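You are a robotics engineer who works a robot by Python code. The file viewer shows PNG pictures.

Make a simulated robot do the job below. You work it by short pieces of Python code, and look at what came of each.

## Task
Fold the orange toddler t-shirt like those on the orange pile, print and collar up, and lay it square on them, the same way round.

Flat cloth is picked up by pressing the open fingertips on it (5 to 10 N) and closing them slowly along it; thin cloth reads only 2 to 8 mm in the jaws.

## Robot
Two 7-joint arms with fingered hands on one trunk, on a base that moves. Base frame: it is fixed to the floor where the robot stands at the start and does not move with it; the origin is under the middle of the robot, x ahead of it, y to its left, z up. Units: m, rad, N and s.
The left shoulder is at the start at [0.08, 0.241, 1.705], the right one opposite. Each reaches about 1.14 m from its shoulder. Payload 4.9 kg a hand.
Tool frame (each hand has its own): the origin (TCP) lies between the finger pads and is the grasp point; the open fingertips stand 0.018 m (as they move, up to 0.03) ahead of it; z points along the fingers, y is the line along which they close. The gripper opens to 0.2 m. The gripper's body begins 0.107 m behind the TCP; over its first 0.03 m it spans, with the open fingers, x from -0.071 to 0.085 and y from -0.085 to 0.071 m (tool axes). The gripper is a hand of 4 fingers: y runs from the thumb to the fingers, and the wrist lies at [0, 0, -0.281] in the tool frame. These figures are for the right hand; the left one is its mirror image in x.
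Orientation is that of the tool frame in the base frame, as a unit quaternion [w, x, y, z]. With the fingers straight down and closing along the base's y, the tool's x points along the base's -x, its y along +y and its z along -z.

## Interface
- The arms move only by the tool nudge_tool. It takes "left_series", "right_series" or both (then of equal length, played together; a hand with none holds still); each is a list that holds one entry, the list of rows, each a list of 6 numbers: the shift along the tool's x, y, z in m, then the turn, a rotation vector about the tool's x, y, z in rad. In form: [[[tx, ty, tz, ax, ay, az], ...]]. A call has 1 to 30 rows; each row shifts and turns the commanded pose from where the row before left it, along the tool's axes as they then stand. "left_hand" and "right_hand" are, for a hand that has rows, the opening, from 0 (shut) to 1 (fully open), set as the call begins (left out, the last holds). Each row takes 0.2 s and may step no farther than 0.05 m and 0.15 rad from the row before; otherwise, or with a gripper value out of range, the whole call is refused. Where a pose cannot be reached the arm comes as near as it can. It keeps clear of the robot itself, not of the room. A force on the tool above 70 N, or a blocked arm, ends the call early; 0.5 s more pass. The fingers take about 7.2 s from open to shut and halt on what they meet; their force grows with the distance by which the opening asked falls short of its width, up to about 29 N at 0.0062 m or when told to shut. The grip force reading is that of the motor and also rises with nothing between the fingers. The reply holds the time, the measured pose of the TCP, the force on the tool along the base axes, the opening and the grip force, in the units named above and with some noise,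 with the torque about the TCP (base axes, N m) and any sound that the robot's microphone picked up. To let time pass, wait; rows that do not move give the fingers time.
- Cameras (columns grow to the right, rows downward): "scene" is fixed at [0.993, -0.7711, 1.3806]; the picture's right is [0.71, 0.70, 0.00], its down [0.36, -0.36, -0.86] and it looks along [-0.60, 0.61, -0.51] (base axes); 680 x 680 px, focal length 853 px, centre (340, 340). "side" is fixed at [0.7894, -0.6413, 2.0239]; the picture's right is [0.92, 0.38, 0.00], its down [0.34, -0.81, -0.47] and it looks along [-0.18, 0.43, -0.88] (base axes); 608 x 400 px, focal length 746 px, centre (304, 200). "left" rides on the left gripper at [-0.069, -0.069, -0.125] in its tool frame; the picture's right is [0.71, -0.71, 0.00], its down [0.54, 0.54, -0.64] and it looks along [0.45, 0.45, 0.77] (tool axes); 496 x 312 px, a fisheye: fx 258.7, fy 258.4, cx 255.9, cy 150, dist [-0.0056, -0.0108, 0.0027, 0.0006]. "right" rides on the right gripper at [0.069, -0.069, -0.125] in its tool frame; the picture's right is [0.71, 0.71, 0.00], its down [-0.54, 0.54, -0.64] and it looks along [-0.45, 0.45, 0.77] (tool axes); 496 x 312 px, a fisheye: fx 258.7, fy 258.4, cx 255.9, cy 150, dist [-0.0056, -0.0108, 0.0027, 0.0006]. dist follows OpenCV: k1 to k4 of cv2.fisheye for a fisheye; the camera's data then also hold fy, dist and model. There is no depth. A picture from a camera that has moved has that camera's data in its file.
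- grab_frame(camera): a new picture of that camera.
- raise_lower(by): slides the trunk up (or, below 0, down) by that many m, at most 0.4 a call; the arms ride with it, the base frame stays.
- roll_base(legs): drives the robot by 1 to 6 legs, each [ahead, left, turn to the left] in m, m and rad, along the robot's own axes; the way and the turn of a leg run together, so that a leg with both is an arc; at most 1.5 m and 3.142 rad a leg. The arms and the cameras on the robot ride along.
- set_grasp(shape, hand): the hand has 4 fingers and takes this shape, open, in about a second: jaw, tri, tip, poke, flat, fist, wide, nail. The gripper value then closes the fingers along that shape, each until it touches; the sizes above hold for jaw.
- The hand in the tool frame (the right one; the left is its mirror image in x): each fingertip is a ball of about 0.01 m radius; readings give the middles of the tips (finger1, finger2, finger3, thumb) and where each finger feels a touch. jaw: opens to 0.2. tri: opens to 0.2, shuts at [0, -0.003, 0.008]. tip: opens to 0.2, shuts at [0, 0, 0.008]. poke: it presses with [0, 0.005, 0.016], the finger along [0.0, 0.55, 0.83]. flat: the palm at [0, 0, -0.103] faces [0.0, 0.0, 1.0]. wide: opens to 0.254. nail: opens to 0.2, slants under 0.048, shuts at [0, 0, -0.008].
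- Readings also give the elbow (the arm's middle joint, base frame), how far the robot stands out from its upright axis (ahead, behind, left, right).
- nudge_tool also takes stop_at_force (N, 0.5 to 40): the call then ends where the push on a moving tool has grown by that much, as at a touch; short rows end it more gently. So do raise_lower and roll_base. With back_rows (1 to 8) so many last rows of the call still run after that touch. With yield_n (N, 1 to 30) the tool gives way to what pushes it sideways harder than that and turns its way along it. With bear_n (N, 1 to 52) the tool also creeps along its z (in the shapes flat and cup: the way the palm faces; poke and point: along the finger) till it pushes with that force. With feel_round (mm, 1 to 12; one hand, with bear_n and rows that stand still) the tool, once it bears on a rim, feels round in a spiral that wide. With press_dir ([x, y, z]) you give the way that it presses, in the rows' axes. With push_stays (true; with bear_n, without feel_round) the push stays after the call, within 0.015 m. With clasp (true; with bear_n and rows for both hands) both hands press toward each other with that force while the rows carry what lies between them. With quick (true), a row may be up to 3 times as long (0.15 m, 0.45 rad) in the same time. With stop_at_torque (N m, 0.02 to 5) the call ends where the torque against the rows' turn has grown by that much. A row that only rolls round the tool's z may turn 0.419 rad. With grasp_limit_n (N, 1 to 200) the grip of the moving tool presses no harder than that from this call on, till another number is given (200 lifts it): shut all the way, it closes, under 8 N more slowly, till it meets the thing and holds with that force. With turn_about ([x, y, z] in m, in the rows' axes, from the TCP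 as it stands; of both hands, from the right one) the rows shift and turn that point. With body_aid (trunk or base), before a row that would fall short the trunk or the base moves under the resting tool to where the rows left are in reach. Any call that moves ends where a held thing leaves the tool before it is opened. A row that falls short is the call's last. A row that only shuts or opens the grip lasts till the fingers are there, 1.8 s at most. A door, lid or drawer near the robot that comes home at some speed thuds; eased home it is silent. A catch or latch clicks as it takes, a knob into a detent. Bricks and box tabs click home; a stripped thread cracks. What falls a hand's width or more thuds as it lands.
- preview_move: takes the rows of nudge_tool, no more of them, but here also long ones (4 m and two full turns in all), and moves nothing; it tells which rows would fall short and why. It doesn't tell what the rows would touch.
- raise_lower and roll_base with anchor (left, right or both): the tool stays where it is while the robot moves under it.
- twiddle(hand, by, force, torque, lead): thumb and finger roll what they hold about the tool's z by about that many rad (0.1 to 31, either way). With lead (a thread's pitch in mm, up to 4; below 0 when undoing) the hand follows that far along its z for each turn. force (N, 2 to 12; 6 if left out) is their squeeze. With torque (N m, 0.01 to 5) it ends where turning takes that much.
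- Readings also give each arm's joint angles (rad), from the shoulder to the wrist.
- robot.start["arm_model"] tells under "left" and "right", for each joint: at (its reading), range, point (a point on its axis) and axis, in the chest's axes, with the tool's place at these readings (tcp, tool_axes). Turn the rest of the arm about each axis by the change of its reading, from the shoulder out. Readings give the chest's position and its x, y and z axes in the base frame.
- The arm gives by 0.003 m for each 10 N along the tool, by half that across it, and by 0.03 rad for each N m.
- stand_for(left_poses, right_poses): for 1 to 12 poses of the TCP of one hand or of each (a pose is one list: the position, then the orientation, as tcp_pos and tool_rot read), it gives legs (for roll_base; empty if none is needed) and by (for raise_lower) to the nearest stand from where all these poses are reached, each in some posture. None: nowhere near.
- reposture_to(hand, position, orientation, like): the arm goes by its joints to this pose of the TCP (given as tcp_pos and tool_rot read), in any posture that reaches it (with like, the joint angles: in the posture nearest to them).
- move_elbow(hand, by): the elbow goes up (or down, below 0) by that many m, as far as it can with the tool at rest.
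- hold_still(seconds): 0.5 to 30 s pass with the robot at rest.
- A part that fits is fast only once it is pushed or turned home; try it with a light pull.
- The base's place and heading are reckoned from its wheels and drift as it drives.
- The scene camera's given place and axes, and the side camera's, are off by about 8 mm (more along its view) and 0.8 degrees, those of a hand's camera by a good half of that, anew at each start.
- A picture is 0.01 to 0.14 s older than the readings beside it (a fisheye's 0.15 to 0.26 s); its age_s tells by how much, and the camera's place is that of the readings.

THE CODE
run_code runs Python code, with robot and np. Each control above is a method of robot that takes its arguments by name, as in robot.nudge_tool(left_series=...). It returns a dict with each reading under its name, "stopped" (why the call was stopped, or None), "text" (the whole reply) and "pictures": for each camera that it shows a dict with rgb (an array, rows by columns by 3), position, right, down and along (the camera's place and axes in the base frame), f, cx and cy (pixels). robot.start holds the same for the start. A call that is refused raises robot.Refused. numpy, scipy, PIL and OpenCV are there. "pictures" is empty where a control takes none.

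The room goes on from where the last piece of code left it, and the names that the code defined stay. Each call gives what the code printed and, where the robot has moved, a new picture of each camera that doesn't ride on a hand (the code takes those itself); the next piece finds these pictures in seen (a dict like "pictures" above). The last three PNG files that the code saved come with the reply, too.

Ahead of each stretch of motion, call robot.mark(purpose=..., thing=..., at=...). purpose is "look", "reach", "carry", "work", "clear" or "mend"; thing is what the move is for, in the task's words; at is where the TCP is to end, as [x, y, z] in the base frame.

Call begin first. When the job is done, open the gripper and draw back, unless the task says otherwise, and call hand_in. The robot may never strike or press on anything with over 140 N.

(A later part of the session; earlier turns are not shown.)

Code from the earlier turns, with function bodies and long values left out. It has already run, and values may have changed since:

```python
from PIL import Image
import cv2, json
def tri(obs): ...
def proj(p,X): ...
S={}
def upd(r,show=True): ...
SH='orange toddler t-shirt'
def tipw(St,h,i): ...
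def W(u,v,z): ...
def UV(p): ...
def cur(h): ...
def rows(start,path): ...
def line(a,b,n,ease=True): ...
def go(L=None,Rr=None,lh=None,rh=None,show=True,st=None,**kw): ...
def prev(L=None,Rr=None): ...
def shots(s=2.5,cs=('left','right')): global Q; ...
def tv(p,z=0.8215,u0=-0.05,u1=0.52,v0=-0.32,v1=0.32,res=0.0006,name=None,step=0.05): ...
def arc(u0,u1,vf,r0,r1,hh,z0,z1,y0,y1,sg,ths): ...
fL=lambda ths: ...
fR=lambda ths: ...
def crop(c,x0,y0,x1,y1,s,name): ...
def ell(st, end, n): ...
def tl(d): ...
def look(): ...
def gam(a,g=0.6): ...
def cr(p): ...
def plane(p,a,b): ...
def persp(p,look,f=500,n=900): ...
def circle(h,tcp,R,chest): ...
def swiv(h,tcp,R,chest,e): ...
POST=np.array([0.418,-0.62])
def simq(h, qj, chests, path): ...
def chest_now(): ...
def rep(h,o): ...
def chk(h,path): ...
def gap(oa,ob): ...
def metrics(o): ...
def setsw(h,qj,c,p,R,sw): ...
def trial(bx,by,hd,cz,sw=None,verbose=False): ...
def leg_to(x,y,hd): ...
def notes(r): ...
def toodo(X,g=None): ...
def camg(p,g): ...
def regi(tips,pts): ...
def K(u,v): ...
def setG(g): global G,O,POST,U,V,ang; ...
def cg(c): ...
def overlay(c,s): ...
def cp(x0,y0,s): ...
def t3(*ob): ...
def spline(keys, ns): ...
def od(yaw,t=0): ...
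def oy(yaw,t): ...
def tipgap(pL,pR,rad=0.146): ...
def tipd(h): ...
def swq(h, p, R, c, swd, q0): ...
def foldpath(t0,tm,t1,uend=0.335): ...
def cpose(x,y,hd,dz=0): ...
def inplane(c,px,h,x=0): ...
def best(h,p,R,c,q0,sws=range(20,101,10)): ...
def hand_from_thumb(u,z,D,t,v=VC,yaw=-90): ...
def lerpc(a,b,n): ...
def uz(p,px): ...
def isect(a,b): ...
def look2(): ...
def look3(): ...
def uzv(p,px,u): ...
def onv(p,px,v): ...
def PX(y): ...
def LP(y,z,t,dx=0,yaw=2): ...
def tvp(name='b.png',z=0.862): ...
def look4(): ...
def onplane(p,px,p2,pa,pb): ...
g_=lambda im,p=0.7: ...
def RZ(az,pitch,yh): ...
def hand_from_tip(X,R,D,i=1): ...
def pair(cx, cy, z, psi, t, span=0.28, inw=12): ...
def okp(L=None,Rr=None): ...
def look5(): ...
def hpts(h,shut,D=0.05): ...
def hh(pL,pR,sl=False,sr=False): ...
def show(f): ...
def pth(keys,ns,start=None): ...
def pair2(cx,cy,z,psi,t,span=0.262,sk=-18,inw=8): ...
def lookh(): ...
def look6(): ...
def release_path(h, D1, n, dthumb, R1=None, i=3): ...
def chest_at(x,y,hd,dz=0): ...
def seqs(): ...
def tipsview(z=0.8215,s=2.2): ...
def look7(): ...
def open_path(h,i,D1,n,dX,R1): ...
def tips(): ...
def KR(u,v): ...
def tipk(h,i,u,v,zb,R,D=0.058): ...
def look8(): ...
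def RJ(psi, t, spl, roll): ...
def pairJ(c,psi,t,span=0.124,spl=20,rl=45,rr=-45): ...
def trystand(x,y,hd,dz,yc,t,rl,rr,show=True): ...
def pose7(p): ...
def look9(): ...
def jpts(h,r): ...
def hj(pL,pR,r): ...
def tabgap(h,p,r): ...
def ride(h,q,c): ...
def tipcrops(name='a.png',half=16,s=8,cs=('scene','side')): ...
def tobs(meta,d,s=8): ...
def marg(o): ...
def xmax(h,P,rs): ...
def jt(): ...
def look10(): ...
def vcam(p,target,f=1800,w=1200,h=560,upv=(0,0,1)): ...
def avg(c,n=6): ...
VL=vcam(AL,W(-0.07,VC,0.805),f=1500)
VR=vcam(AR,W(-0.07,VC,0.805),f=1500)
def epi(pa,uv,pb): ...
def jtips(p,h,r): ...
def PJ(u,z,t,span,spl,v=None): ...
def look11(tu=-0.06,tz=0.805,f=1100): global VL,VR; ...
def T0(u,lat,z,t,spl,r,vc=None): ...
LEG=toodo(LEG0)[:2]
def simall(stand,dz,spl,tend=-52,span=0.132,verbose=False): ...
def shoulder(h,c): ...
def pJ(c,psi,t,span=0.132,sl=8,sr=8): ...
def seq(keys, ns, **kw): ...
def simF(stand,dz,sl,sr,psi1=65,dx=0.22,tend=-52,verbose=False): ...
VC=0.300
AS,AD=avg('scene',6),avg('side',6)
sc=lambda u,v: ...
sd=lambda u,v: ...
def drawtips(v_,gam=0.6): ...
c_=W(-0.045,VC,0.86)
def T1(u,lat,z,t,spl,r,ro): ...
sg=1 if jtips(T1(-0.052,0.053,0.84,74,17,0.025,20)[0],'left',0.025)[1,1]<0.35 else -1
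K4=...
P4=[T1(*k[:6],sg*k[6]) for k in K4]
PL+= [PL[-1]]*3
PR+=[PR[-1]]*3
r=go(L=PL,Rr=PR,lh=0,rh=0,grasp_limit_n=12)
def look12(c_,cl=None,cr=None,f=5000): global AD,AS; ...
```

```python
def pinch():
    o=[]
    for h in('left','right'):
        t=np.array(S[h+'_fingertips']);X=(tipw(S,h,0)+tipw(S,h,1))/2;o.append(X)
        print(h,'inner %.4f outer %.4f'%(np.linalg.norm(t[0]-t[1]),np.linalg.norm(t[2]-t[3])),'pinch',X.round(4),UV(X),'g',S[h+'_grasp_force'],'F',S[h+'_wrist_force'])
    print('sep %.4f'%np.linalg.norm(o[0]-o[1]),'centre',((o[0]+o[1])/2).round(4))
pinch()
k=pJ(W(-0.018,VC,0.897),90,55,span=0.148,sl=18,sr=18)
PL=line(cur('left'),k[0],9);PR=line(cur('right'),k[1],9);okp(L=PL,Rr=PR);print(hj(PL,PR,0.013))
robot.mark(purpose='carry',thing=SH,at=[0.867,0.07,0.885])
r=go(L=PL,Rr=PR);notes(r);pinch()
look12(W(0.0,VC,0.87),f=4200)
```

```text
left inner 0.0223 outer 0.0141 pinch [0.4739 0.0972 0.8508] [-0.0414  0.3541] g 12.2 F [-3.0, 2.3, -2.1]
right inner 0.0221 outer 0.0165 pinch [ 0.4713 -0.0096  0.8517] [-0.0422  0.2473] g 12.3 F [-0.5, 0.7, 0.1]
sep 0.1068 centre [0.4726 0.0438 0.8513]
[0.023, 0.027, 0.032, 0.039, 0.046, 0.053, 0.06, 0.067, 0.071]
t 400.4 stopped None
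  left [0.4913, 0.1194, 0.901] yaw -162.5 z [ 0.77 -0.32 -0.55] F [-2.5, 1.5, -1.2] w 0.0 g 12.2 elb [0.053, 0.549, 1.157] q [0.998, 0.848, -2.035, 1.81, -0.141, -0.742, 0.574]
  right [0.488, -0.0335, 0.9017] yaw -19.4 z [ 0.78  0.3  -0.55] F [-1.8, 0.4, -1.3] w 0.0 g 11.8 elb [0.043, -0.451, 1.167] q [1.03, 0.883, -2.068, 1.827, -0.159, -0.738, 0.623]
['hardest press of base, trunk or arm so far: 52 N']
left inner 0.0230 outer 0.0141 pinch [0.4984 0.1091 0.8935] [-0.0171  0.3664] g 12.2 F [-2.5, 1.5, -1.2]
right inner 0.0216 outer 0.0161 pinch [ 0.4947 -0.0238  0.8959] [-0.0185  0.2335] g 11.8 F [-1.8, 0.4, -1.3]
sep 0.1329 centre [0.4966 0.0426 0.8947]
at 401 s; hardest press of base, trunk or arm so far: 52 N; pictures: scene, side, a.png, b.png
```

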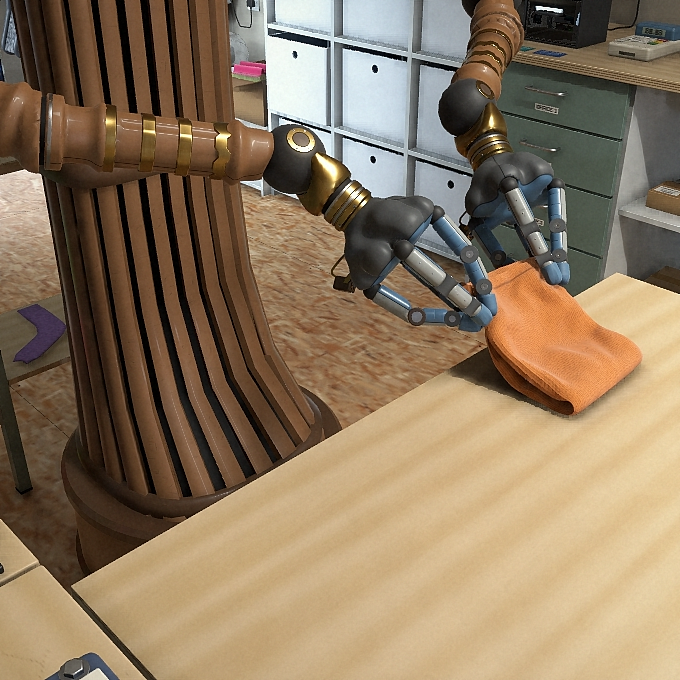

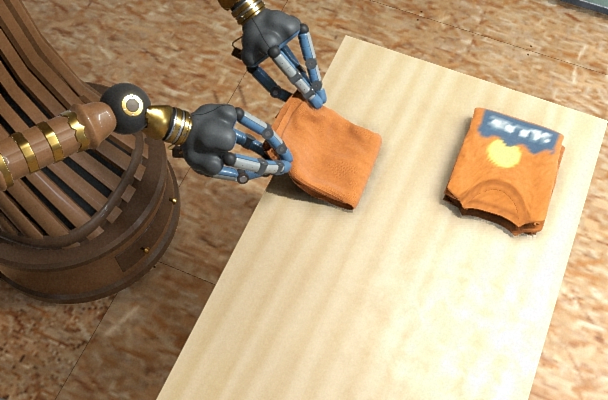

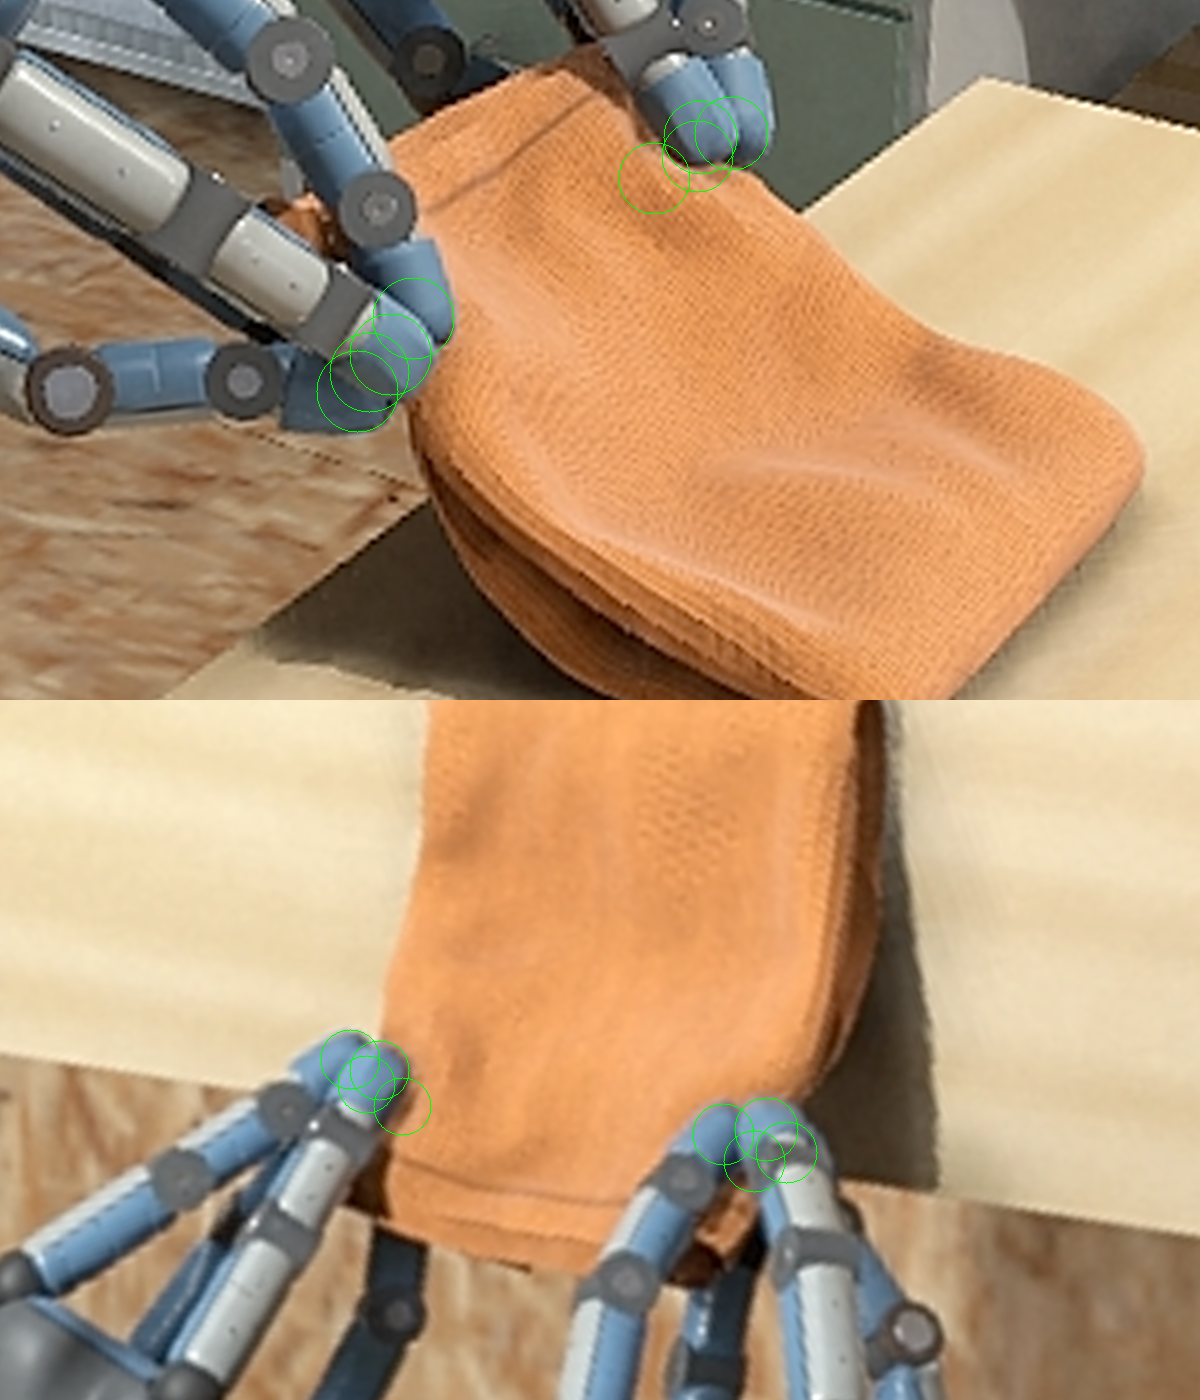

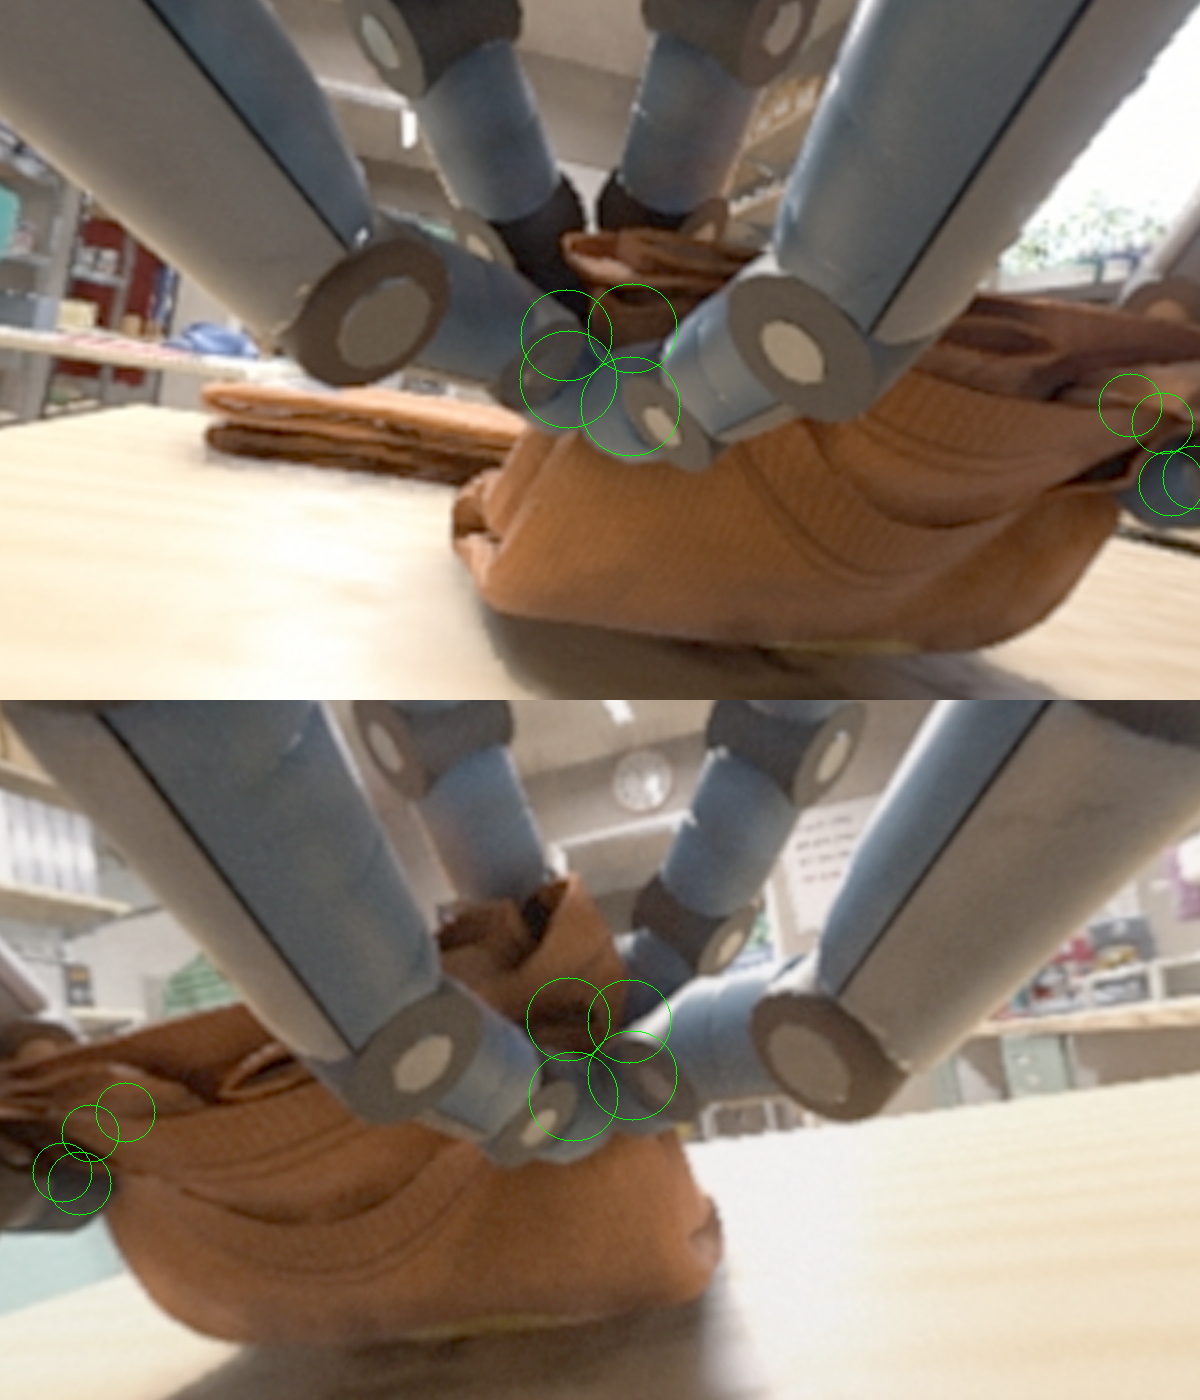

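```python
KW=dict(span=0.148,sl=18,sr=18)
def simF2(stand,dz,psi1=55,dx=0.25,tend=-55,y1=0.12,verbose=False):
    c0_=chest_now();bx,by,bh=S['robot x, y, heading'];cm=chest_at(bx+dx,by,np.degrees(bh),dz=-0.06);c1=chest_at(*stand,dz=dz)
    g0=(*W(-0.018,VC,0.897),90,55);k1=(0.565,0.043,0.985,90,25);k2=(0.60,y1,1.075,psi1,5);k3=(0.60+dx,y1,1.075,psi1,5);hang=(0.86,0.24,1.05,1,0);end=(0.867,0.085,0.885,1,tend);out=(0.87,0.01,0.89,1,tend)
    A=seq([g0,k1,k2],[9,10],**KW);B=seq([k3,hang],[14],**KW);C=seq([hang,end,out],[12,4],**KW);res=[]
    for k,h in enumerate(('left','right')):
        o1=simq(h,S[h+'_joint angles'],c0_,A[k])
        o2=simq(h,o1[-1][0],lerpc(cm,c1,12),[pJ(k3[:3],k3[3],k3[4],**KW)[k]]*12)
        o3=simq(h,o2[-1][0],c1,B[k]);o4=simq(h,o3[-1][0],c1,C[k])
        res.append([round(marg(o),2) for o in(o1,o2,o3,o4)]+[round(float(max(x[5] for x in o1+o2+o3+o4)),3)])
        if verbose:
            for o in(o1,o2,o3,o4): rep(h,o)
    return res
for stand in[(0.25,0.05,-35),(0.22,0.08,-38),(0.24,0.04,-28),(0.22,0.05,-33),(0.20,0.05,-38)]:
    print(stand,'leg %.3f'%np.linalg.norm(np.array(stand[:2])-LEG),simF2(stand,-0.06))
simF2((0.23,0.05,-34),-0.06,verbose=True)
```

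```text
(0.25, 0.05, -35) leg 0.344 [[0.57, 0.13, 0.14, 0.09, 0.0], [0.53, 0.66, 0.58, 0.55, 0.0]]
(0.22, 0.08, -38) leg 0.348 [[0.57, 0.14, 0.15, 0.08, 0.0], [0.53, 0.66, 0.63, 0.74, 0.0]]
(0.24, 0.04, -28) leg 0.358 [[0.57, 0.31, 0.33, 0.08, 0.0], [0.53, 0.66, 0.56, 0.08, 0.0]]
(0.22, 0.05, -33) leg 0.366 [[0.57, 0.22, 0.24, 0.08, 0.0], [0.53, 0.66, 0.61, 0.64, 0.0]]
(0.2, 0.05, -38) leg 0.382 [[0.57, 0.11, 0.13, 0.09, 0.0], [0.53, 0.66, 0.66, 0.78, 0.0]]
left end q [ 0.28  1.44 -1.63  0.66  1.86 -1.44 -1.08] elbow [0.283 0.384 1.406] post 0.839 min y 0.384 min z 1.180 |j6| 1.44 j4 0.66..1.80 j1 0.28..0.93 j3 1.99 j7 1.08 err 0.000
left end q [ 1.69  1.52 -1.82  2.07  1.69 -1.2  -0.5 ] elbow [0.674 0.585 1.431] post 1.001 min y 0.385 min z 1.405 |j6| 1.43 j4 0.67..2.07 j1 0.29..1.69 j3 1.82 j7 1.08 err 0.000
left end q [ 1.48  1.54 -1.86  1.77  1.72 -1.5  -1.49] elbow [0.747 0.527 1.439] post 1.031 min y 0.527 min z 1.431 |j6| 1.50 j4 1.77..2.04 j1 1.48..1.67 j3 1.86 j7 1.49 err 0.000
left end q [ 0.27  1.19 -2.13  0.62  1.61 -1.92 -1.19] elbow [0.809 0.044 1.281] post 0.726 min y 0.044 min z 1.281 |j6| 1.92 j4 0.62..1.75 j1 0.27..1.38 j3 2.20 j7 1.38 err 0.000
right end q [ 0.44  1.51 -1.77  1.53  1.37 -1.08  0.97] elbow [ 0.262 -0.338  1.432] post 0.304 min y -0.454 min z 1.193 |j6| 1.08 j4 1.52..1.82 j1 0.44..0.97 j3 2.03 j7 0.97 err 0.000
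right end q [-0.09  1.49 -1.76  1.75  1.27 -1.13  1.15] elbow [ 0.573 -0.372  1.425] post 0.293 min y -0.372 min z 1.425 |j6| 1.13 j4 1.53..1.75 j1 -0.09..0.44 j3 1.77 j7 1.15 err 0.000
right end q [-0.57  1.4  -1.68  1.44  1.1  -1.41  2.28] elbow [ 0.604 -0.16   1.385] post 0.306 min y -0.361 min z 1.385 |j6| 1.41 j4 1.44..1.75 j1 -0.57..-0.12 j3 1.76 j7 2.28 err 0.000
right end q [ 0.35  0.94 -1.89  1.5   1.8  -0.48  1.08] elbow [ 0.402 -0.456  1.192] post 0.177 min y -0.456 min z 1.192 |j6| 1.28 j4 1.49..1.63 j1 -0.47..0.35 j3 1.94 j7 2.30 err 0.000
at 401 s; hardest press of base, trunk or arm so far: 52 N; pictures: none, as the robot has not moved
```

```python
g0=(*W(-0.018,VC,0.897),90,55);k1=(0.56,0.043,0.985,90,25);k2=(0.585,0.12,1.075,50,5)
from scipy.interpolate import PchipInterpolator
PL,PR=seq([g0,k1,(0.575,0.055,1.03,84,14),k2],[8,4,9],**KW)
print(np.abs(np.array(rows(cur('left'),PL))).max(0).round(3),min(hj(PL,PR,0.013)));chk('left',PL);chk('right',PR);okp(L=PL,Rr=PR)
r=go(L=PL,Rr=PR);notes(r);pinch()
look12(np.array([0.585,0.12,0.99]),f=2600)
```

```text
[0.012 0.011 0.01  0.049 0.049 0.085] 0.071
left end q [ 0.29  1.44 -1.62  0.68  1.85 -1.46 -1.14] elbow [0.283 0.384 1.405] post 0.839 min y 0.384 min z 1.156 |j6| 1.46 j4 0.68..1.80 j1 0.29..0.99 j3 2.03 j7 1.14 err 0.000
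right end q [ 0.45  1.54 -1.8   1.61  1.33 -1.07  1.15] elbow [ 0.262 -0.339  1.444] post 0.303 min y -0.454 min z 1.169 |j6| 1.07 j4 1.54..1.82 j1 0.45..1.03 j3 2.07 j7 1.15 err 0.000
t 405.4 stopped None
  left [0.6352, 0.1788, 1.0832] yaw -175.2 z [-0.15 -0.29 -0.95] F [-1.8, -1.7, -0.6] w 0.0 g 12.1 elb [0.279, 0.397, 1.403] q [0.321, 1.433, -1.583, 0.749, 1.812, -1.47, -1.108]
  right [0.5348, 0.0632, 1.0829] yaw -86.5 z [ 0.27  0.17 -0.95] F [-1.0, -0.5, -1.9] w 0.0 g 12.0 elb [0.259, -0.345, 1.43] q [0.456, 1.51, -1.756, 1.632, 1.288, -1.126, 1.162]
['hardest press of base, trunk or arm so far: 52 N']
left inner 0.0231 outer 0.0141 pinch [0.6279 0.172  1.0729] [0.1112 0.4316] g 12.1 F [-1.8, -1.7, -0.6]
right inner 0.0213 outer 0.0137 pinch [0.5411 0.071  1.0743] [0.0262 0.3291] g 12.0 F [-1.0, -0.5, -1.9]
sep 0.1332 centre [0.5845 0.1215 1.0736]
at 406 s; hardest press of base, trunk or arm so far: 52 N; pictures: scene, side, a.png, b.png
```

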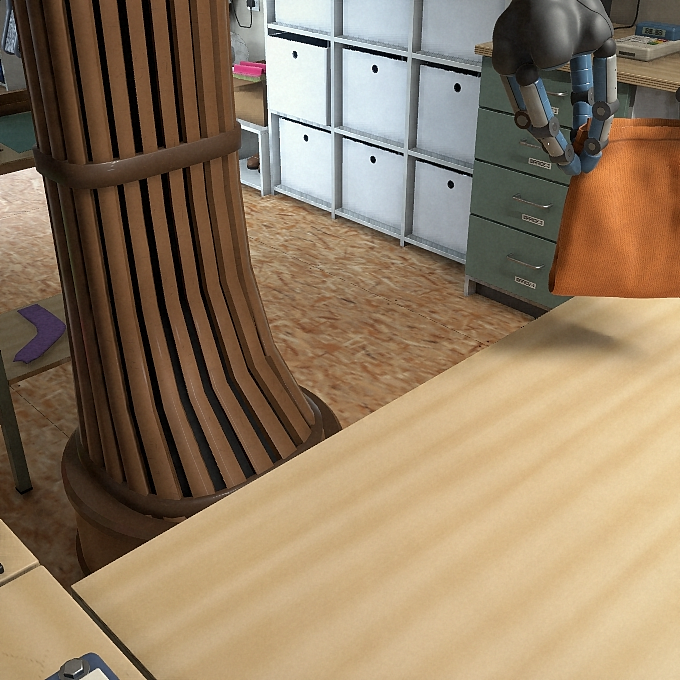

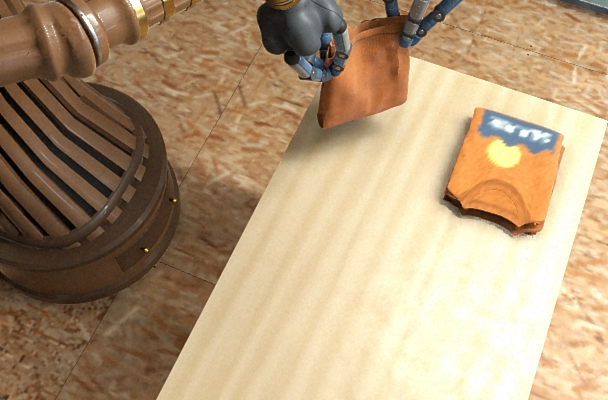

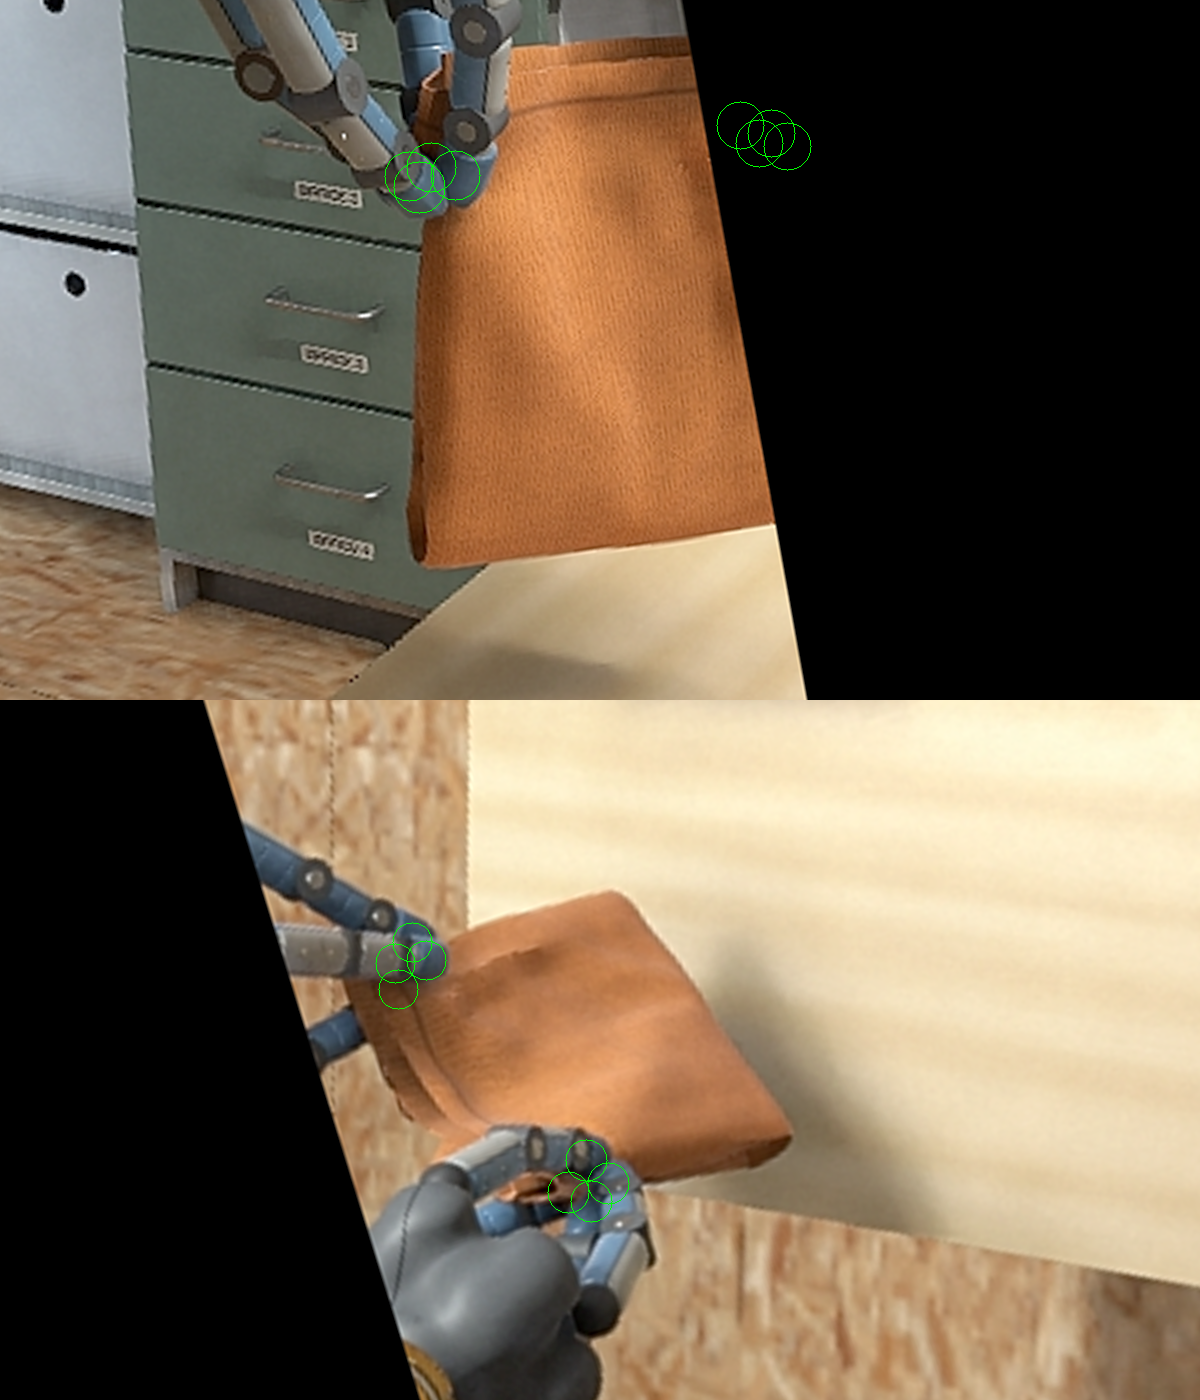

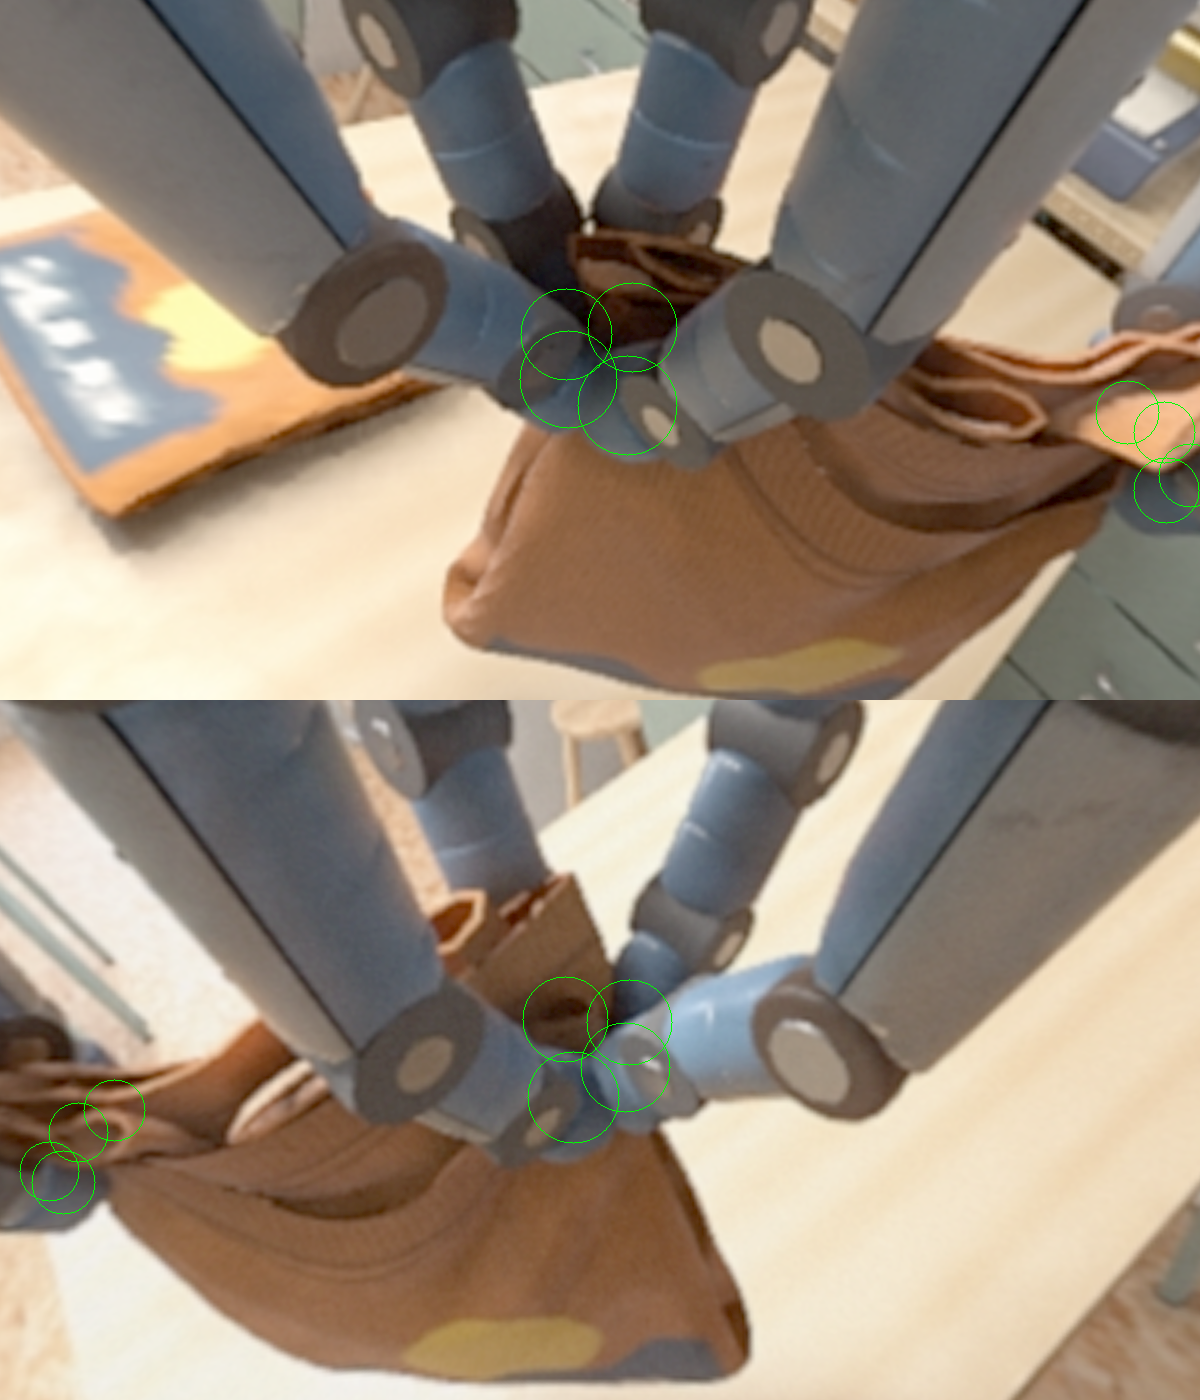

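```python
VS=vcam(AS,np.array([0.585,0.12,0.99]),f=2600,h=700);VD=vcam(AD,np.array([0.585,0.12,0.99]),f=2600,h=700,upv=(1,0,0))
Xr,e=tri([(VS,420,562),(VD,790,440)]);print('right fold corner',Xr,e)
p,R=cur('left');VLh=vcam(avg('left',3),p+R.apply([0,0,0.01]),f=800,h=700,upv=R.apply([1,1,0]))
Xl,e=tri([(VD,612,192),(VLh,452,610)]);print('left fold corner',Xl,e,'width',np.linalg.norm(Xl-Xr))
pc=np.array([0.5845,0.1215,1.0736]);ev=np.array([0.6279-0.5411,0.172-0.071,0]);ev/=np.linalg.norm(ev);nv=np.array([-ev[1],ev[0],0])
for X in(Xl,Xr): print(np.round([(X-pc)@ev,(X-pc)@nv,X[2]-pc[2]],4))
r=upd(robot.roll_base(legs=[[0.26,0.0,0.0]]));notes(r);pinch();print(S['robot x, y, heading'])
look5()
```

```text
right fold corner [0.5339 0.0565 0.9114] [0.0002, 0.0002]
left fold corner [0.6516 0.1727 0.9061] [0.0028, 0.0028] width 0.16548057287790607
[ 0.0826 -0.0175 -0.1675]
[-0.0823 -0.004  -0.1622]
t 408.6 stopped None
  left [0.8729, 0.1805, 1.0843] yaw -175.2 z [-0.14 -0.29 -0.95] F [-1.1, -1.4, 0.1] w 0.0 g 12.3 elb [0.516, 0.4, 1.403] q [0.328, 1.431, -1.58, 0.759, 1.81, -1.463, -1.105]
  right [0.7724, 0.0646, 1.0841] yaw -86.2 z [ 0.27  0.18 -0.95] F [-0.2, 0.3, -2.2] w 0.0 g 12.4 elb [0.499, -0.345, 1.431] q [0.457, 1.51, -1.756, 1.634, 1.288, -1.126, 1.161]
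['hardest press of base, trunk or arm so far: 52 N']
left inner 0.0231 outer 0.0141 pinch [0.8656 0.1736 1.074 ] [0.3489 0.4374] g 12.3 F [-1.1, -1.4, 0.1]
right inner 0.0213 outer 0.0137 pinch [0.7786 0.0724 1.0755] [0.2637 0.3346] g 12.4 F [-0.2, 0.3, -2.2]
sep 0.1335 centre [0.8221 0.123  1.0748]
[0.0015, 0.0589, -0.003]
left 0.0215 [([0.3569, 0.4291], 1.0734), ([0.3533, 0.4502], 1.0717)]
right 0.0204 [([0.2724, 0.3287], 1.0768), ([0.2523, 0.3277], 1.0737)]
at 409 s; hardest press of base, trunk or arm so far: 52 N; pictures: scene, side, a.png, b.png, c.png
```

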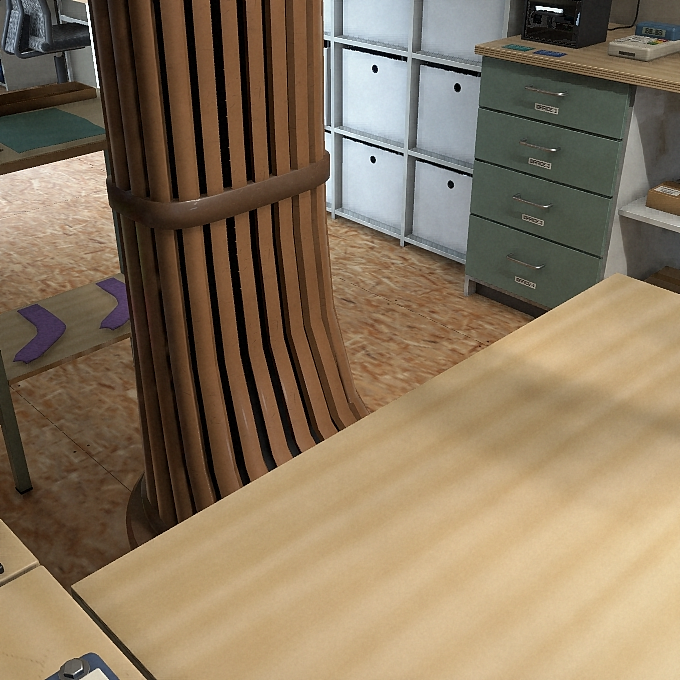

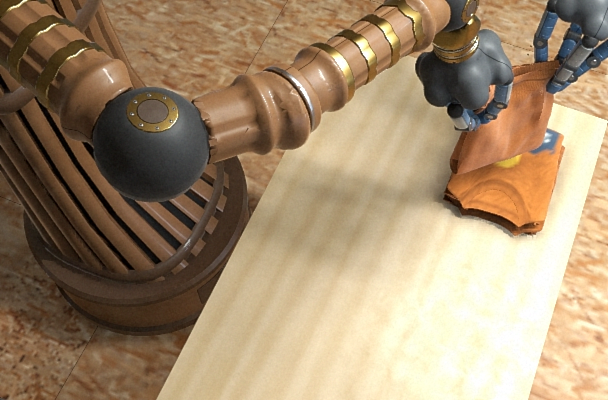

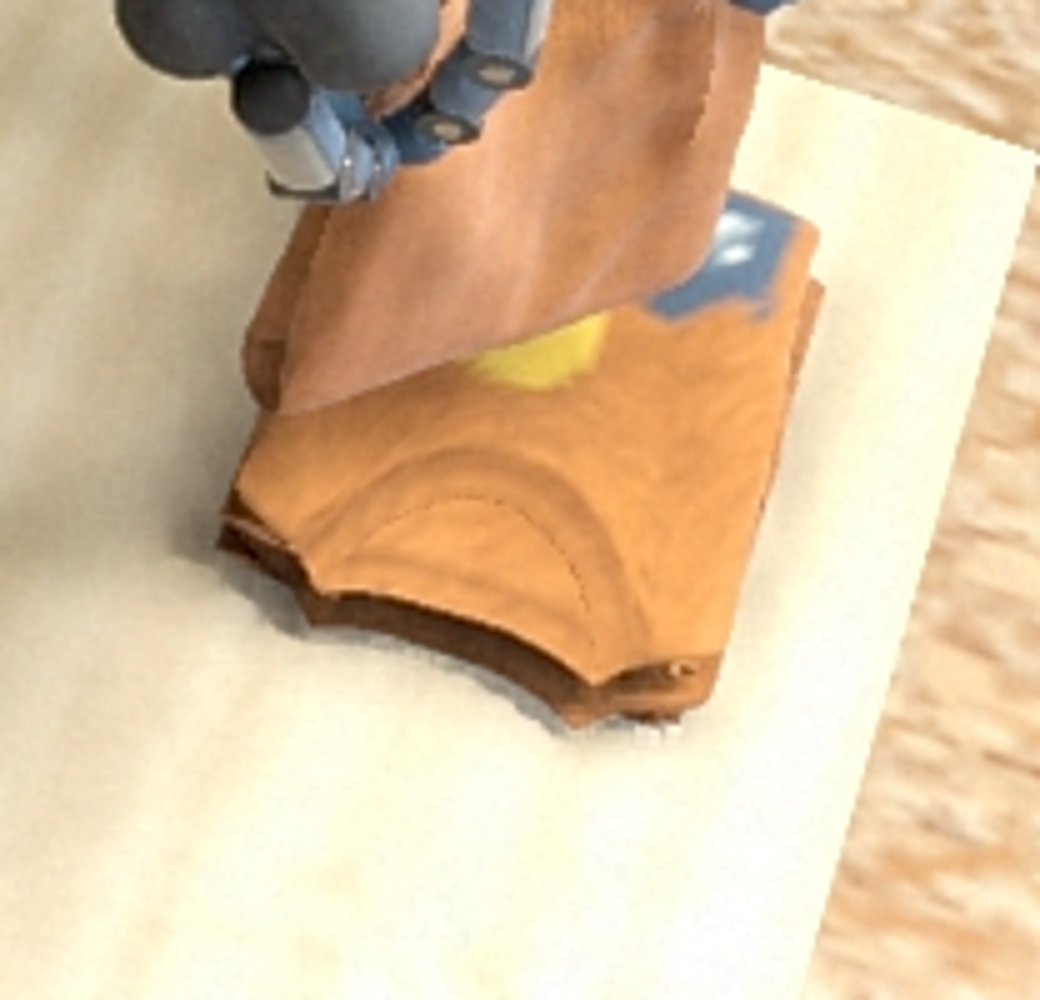

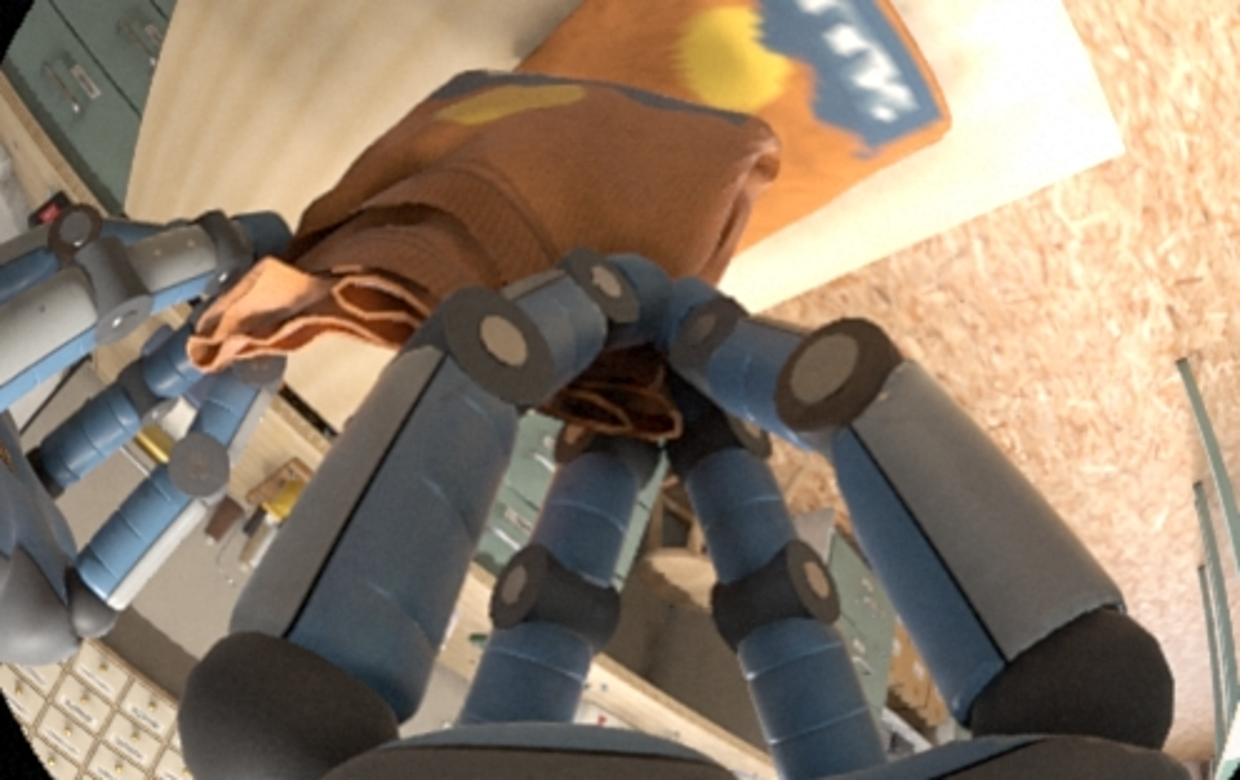

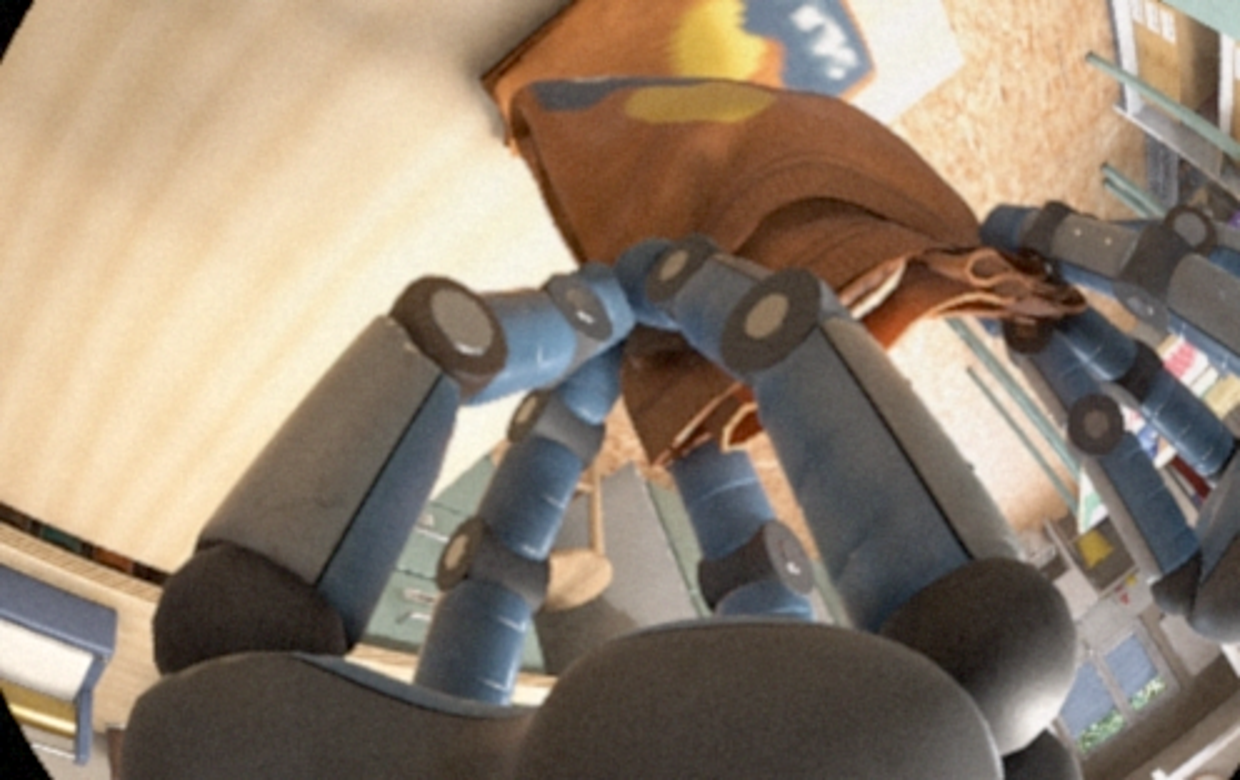

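```python
KW=dict(span=0.152,sl=18,sr=18)
def simG(stand,tend=-52,verbose=False):
    c0_=chest_now();c1=chest_at(*stand,dz=c0_[0][2]-1.5253)
    k3=(0.822,0.123,1.076,50,5);hang=(0.86,0.24,1.04,1,0);end=(0.867,0.085,0.885,1,tend);out=(0.87,0.015,0.89,1,tend)
    B=seq([k3,hang],[14],**KW);C=seq([hang,end,out],[12,4],**KW);res=[]
    for k,h in enumerate(('left','right')):
        o2=simq(h,S[h+'_joint angles'],lerpc(c0_,c1,12),[cur(h)]*12)
        o3=simq(h,o2[-1][0],c1,B[k]);o4=simq(h,o3[-1][0],c1,C[k])
        res.append([round(marg(o),2) for o in(o2,o3,o4)]+[round(float(o4[-1][0][3]),2),round(float(min(np.linalg.norm(x[1][:2]-POST) for x in o2+o3+o4)),2)])
        if verbose:
            for o in(o2,o3,o4): rep(h,o)
    return res
for stand in[(0.24,0.05,-35),(0.22,0.08,-38),(0.22,0.06,-36),(0.22,0.08,-33),(0.20,0.09,-38),(0.23,0.07,-41)]:
    print(stand,'leg %.3f'%np.linalg.norm(np.array(stand[:2])-LEG),simG(stand))
```

```text
(0.24, 0.05, -35) leg 0.351 [[0.11, 0.12, 0.1, 0.81, 0.82], [0.66, 0.58, 0.62, 1.55, 0.17]]
(0.22, 0.08, -38) leg 0.348 [[0.11, 0.13, 0.1, 0.65, 0.79], [0.66, 0.61, 0.73, 1.44, 0.23]]
(0.22, 0.06, -36) leg 0.360 [[0.13, 0.14, 0.1, 0.68, 0.79], [0.66, 0.6, 0.72, 1.48, 0.2]]
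(0.22, 0.08, -33) leg 0.348 [[0.25, 0.27, 0.09, 0.39, 0.75], [0.66, 0.59, 0.68, 1.51, 0.2]]
(0.2, 0.09, -38) leg 0.358 [[0.16, 0.17, 0.1, 0.37, 0.74], [0.66, 0.63, 0.75, 1.38, 0.25]]
(0.23, 0.07, -41) leg 0.346 [[-0.01, 0.01, 0.1, 0.85, 0.83], [0.66, 0.61, 0.73, 1.44, 0.22]]
at 409 s; hardest press of base, trunk or arm so far: 52 N; pictures: none, as the robot has not moved
```

```python
r=upd(robot.roll_base(legs=[leg_to(0.23,0.068,-37)],anchor='both'));notes(r);pinch();print(S['robot x, y, heading'],chest_now())
shots(cs=())
Image.fromarray(overlay('side',2)).save('a.png');Image.fromarray(np.vstack([overlay('left',2.2),overlay('right',2.2)])).save('b.png');meta=tipcrops('c.png',cs=('side',))
```

```text
t 415.8 stopped None
  left [0.8764, 0.1768, 1.083] yaw -174.7 z [-0.14 -0.29 -0.95] F [-1.7, -0.2, -1.6] w 0.0 g 11.7 elb [0.665, 0.59, 1.404] q [1.777, 1.452, -1.777, 2.147, 1.639, -1.286, -0.525]
  right [0.7777, 0.06, 1.0831] yaw -86.0 z [ 0.26  0.18 -0.95] F [0.3, 0.4, 1.3] w 0.0 g 11.7 elb [0.558, -0.376, 1.417] q [-0.099, 1.478, -1.749, 1.843, 1.199, -1.189, 1.292]
['hardest press of base, trunk or arm so far: 52 N']
left inner 0.0231 outer 0.0141 pinch [0.8692 0.1699 1.0727] [0.3525 0.4337] g 11.7 F [-1.7, -0.2, -1.6]
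right inner 0.0213 outer 0.0137 pinch [0.7839 0.0679 1.0745] [0.269  0.3302] g 11.7 F [0.3, 0.4, 1.3]
sep 0.1330 centre [0.8265 0.1189 1.0736]
[0.2356, 0.0581, -0.643] (array([0.2412, 0.0592, 1.4655]), -36.57540582236517)
at 416 s; hardest press of base, trunk or arm so far: 52 N; pictures: scene, side, a.png, b.png, c.png
```

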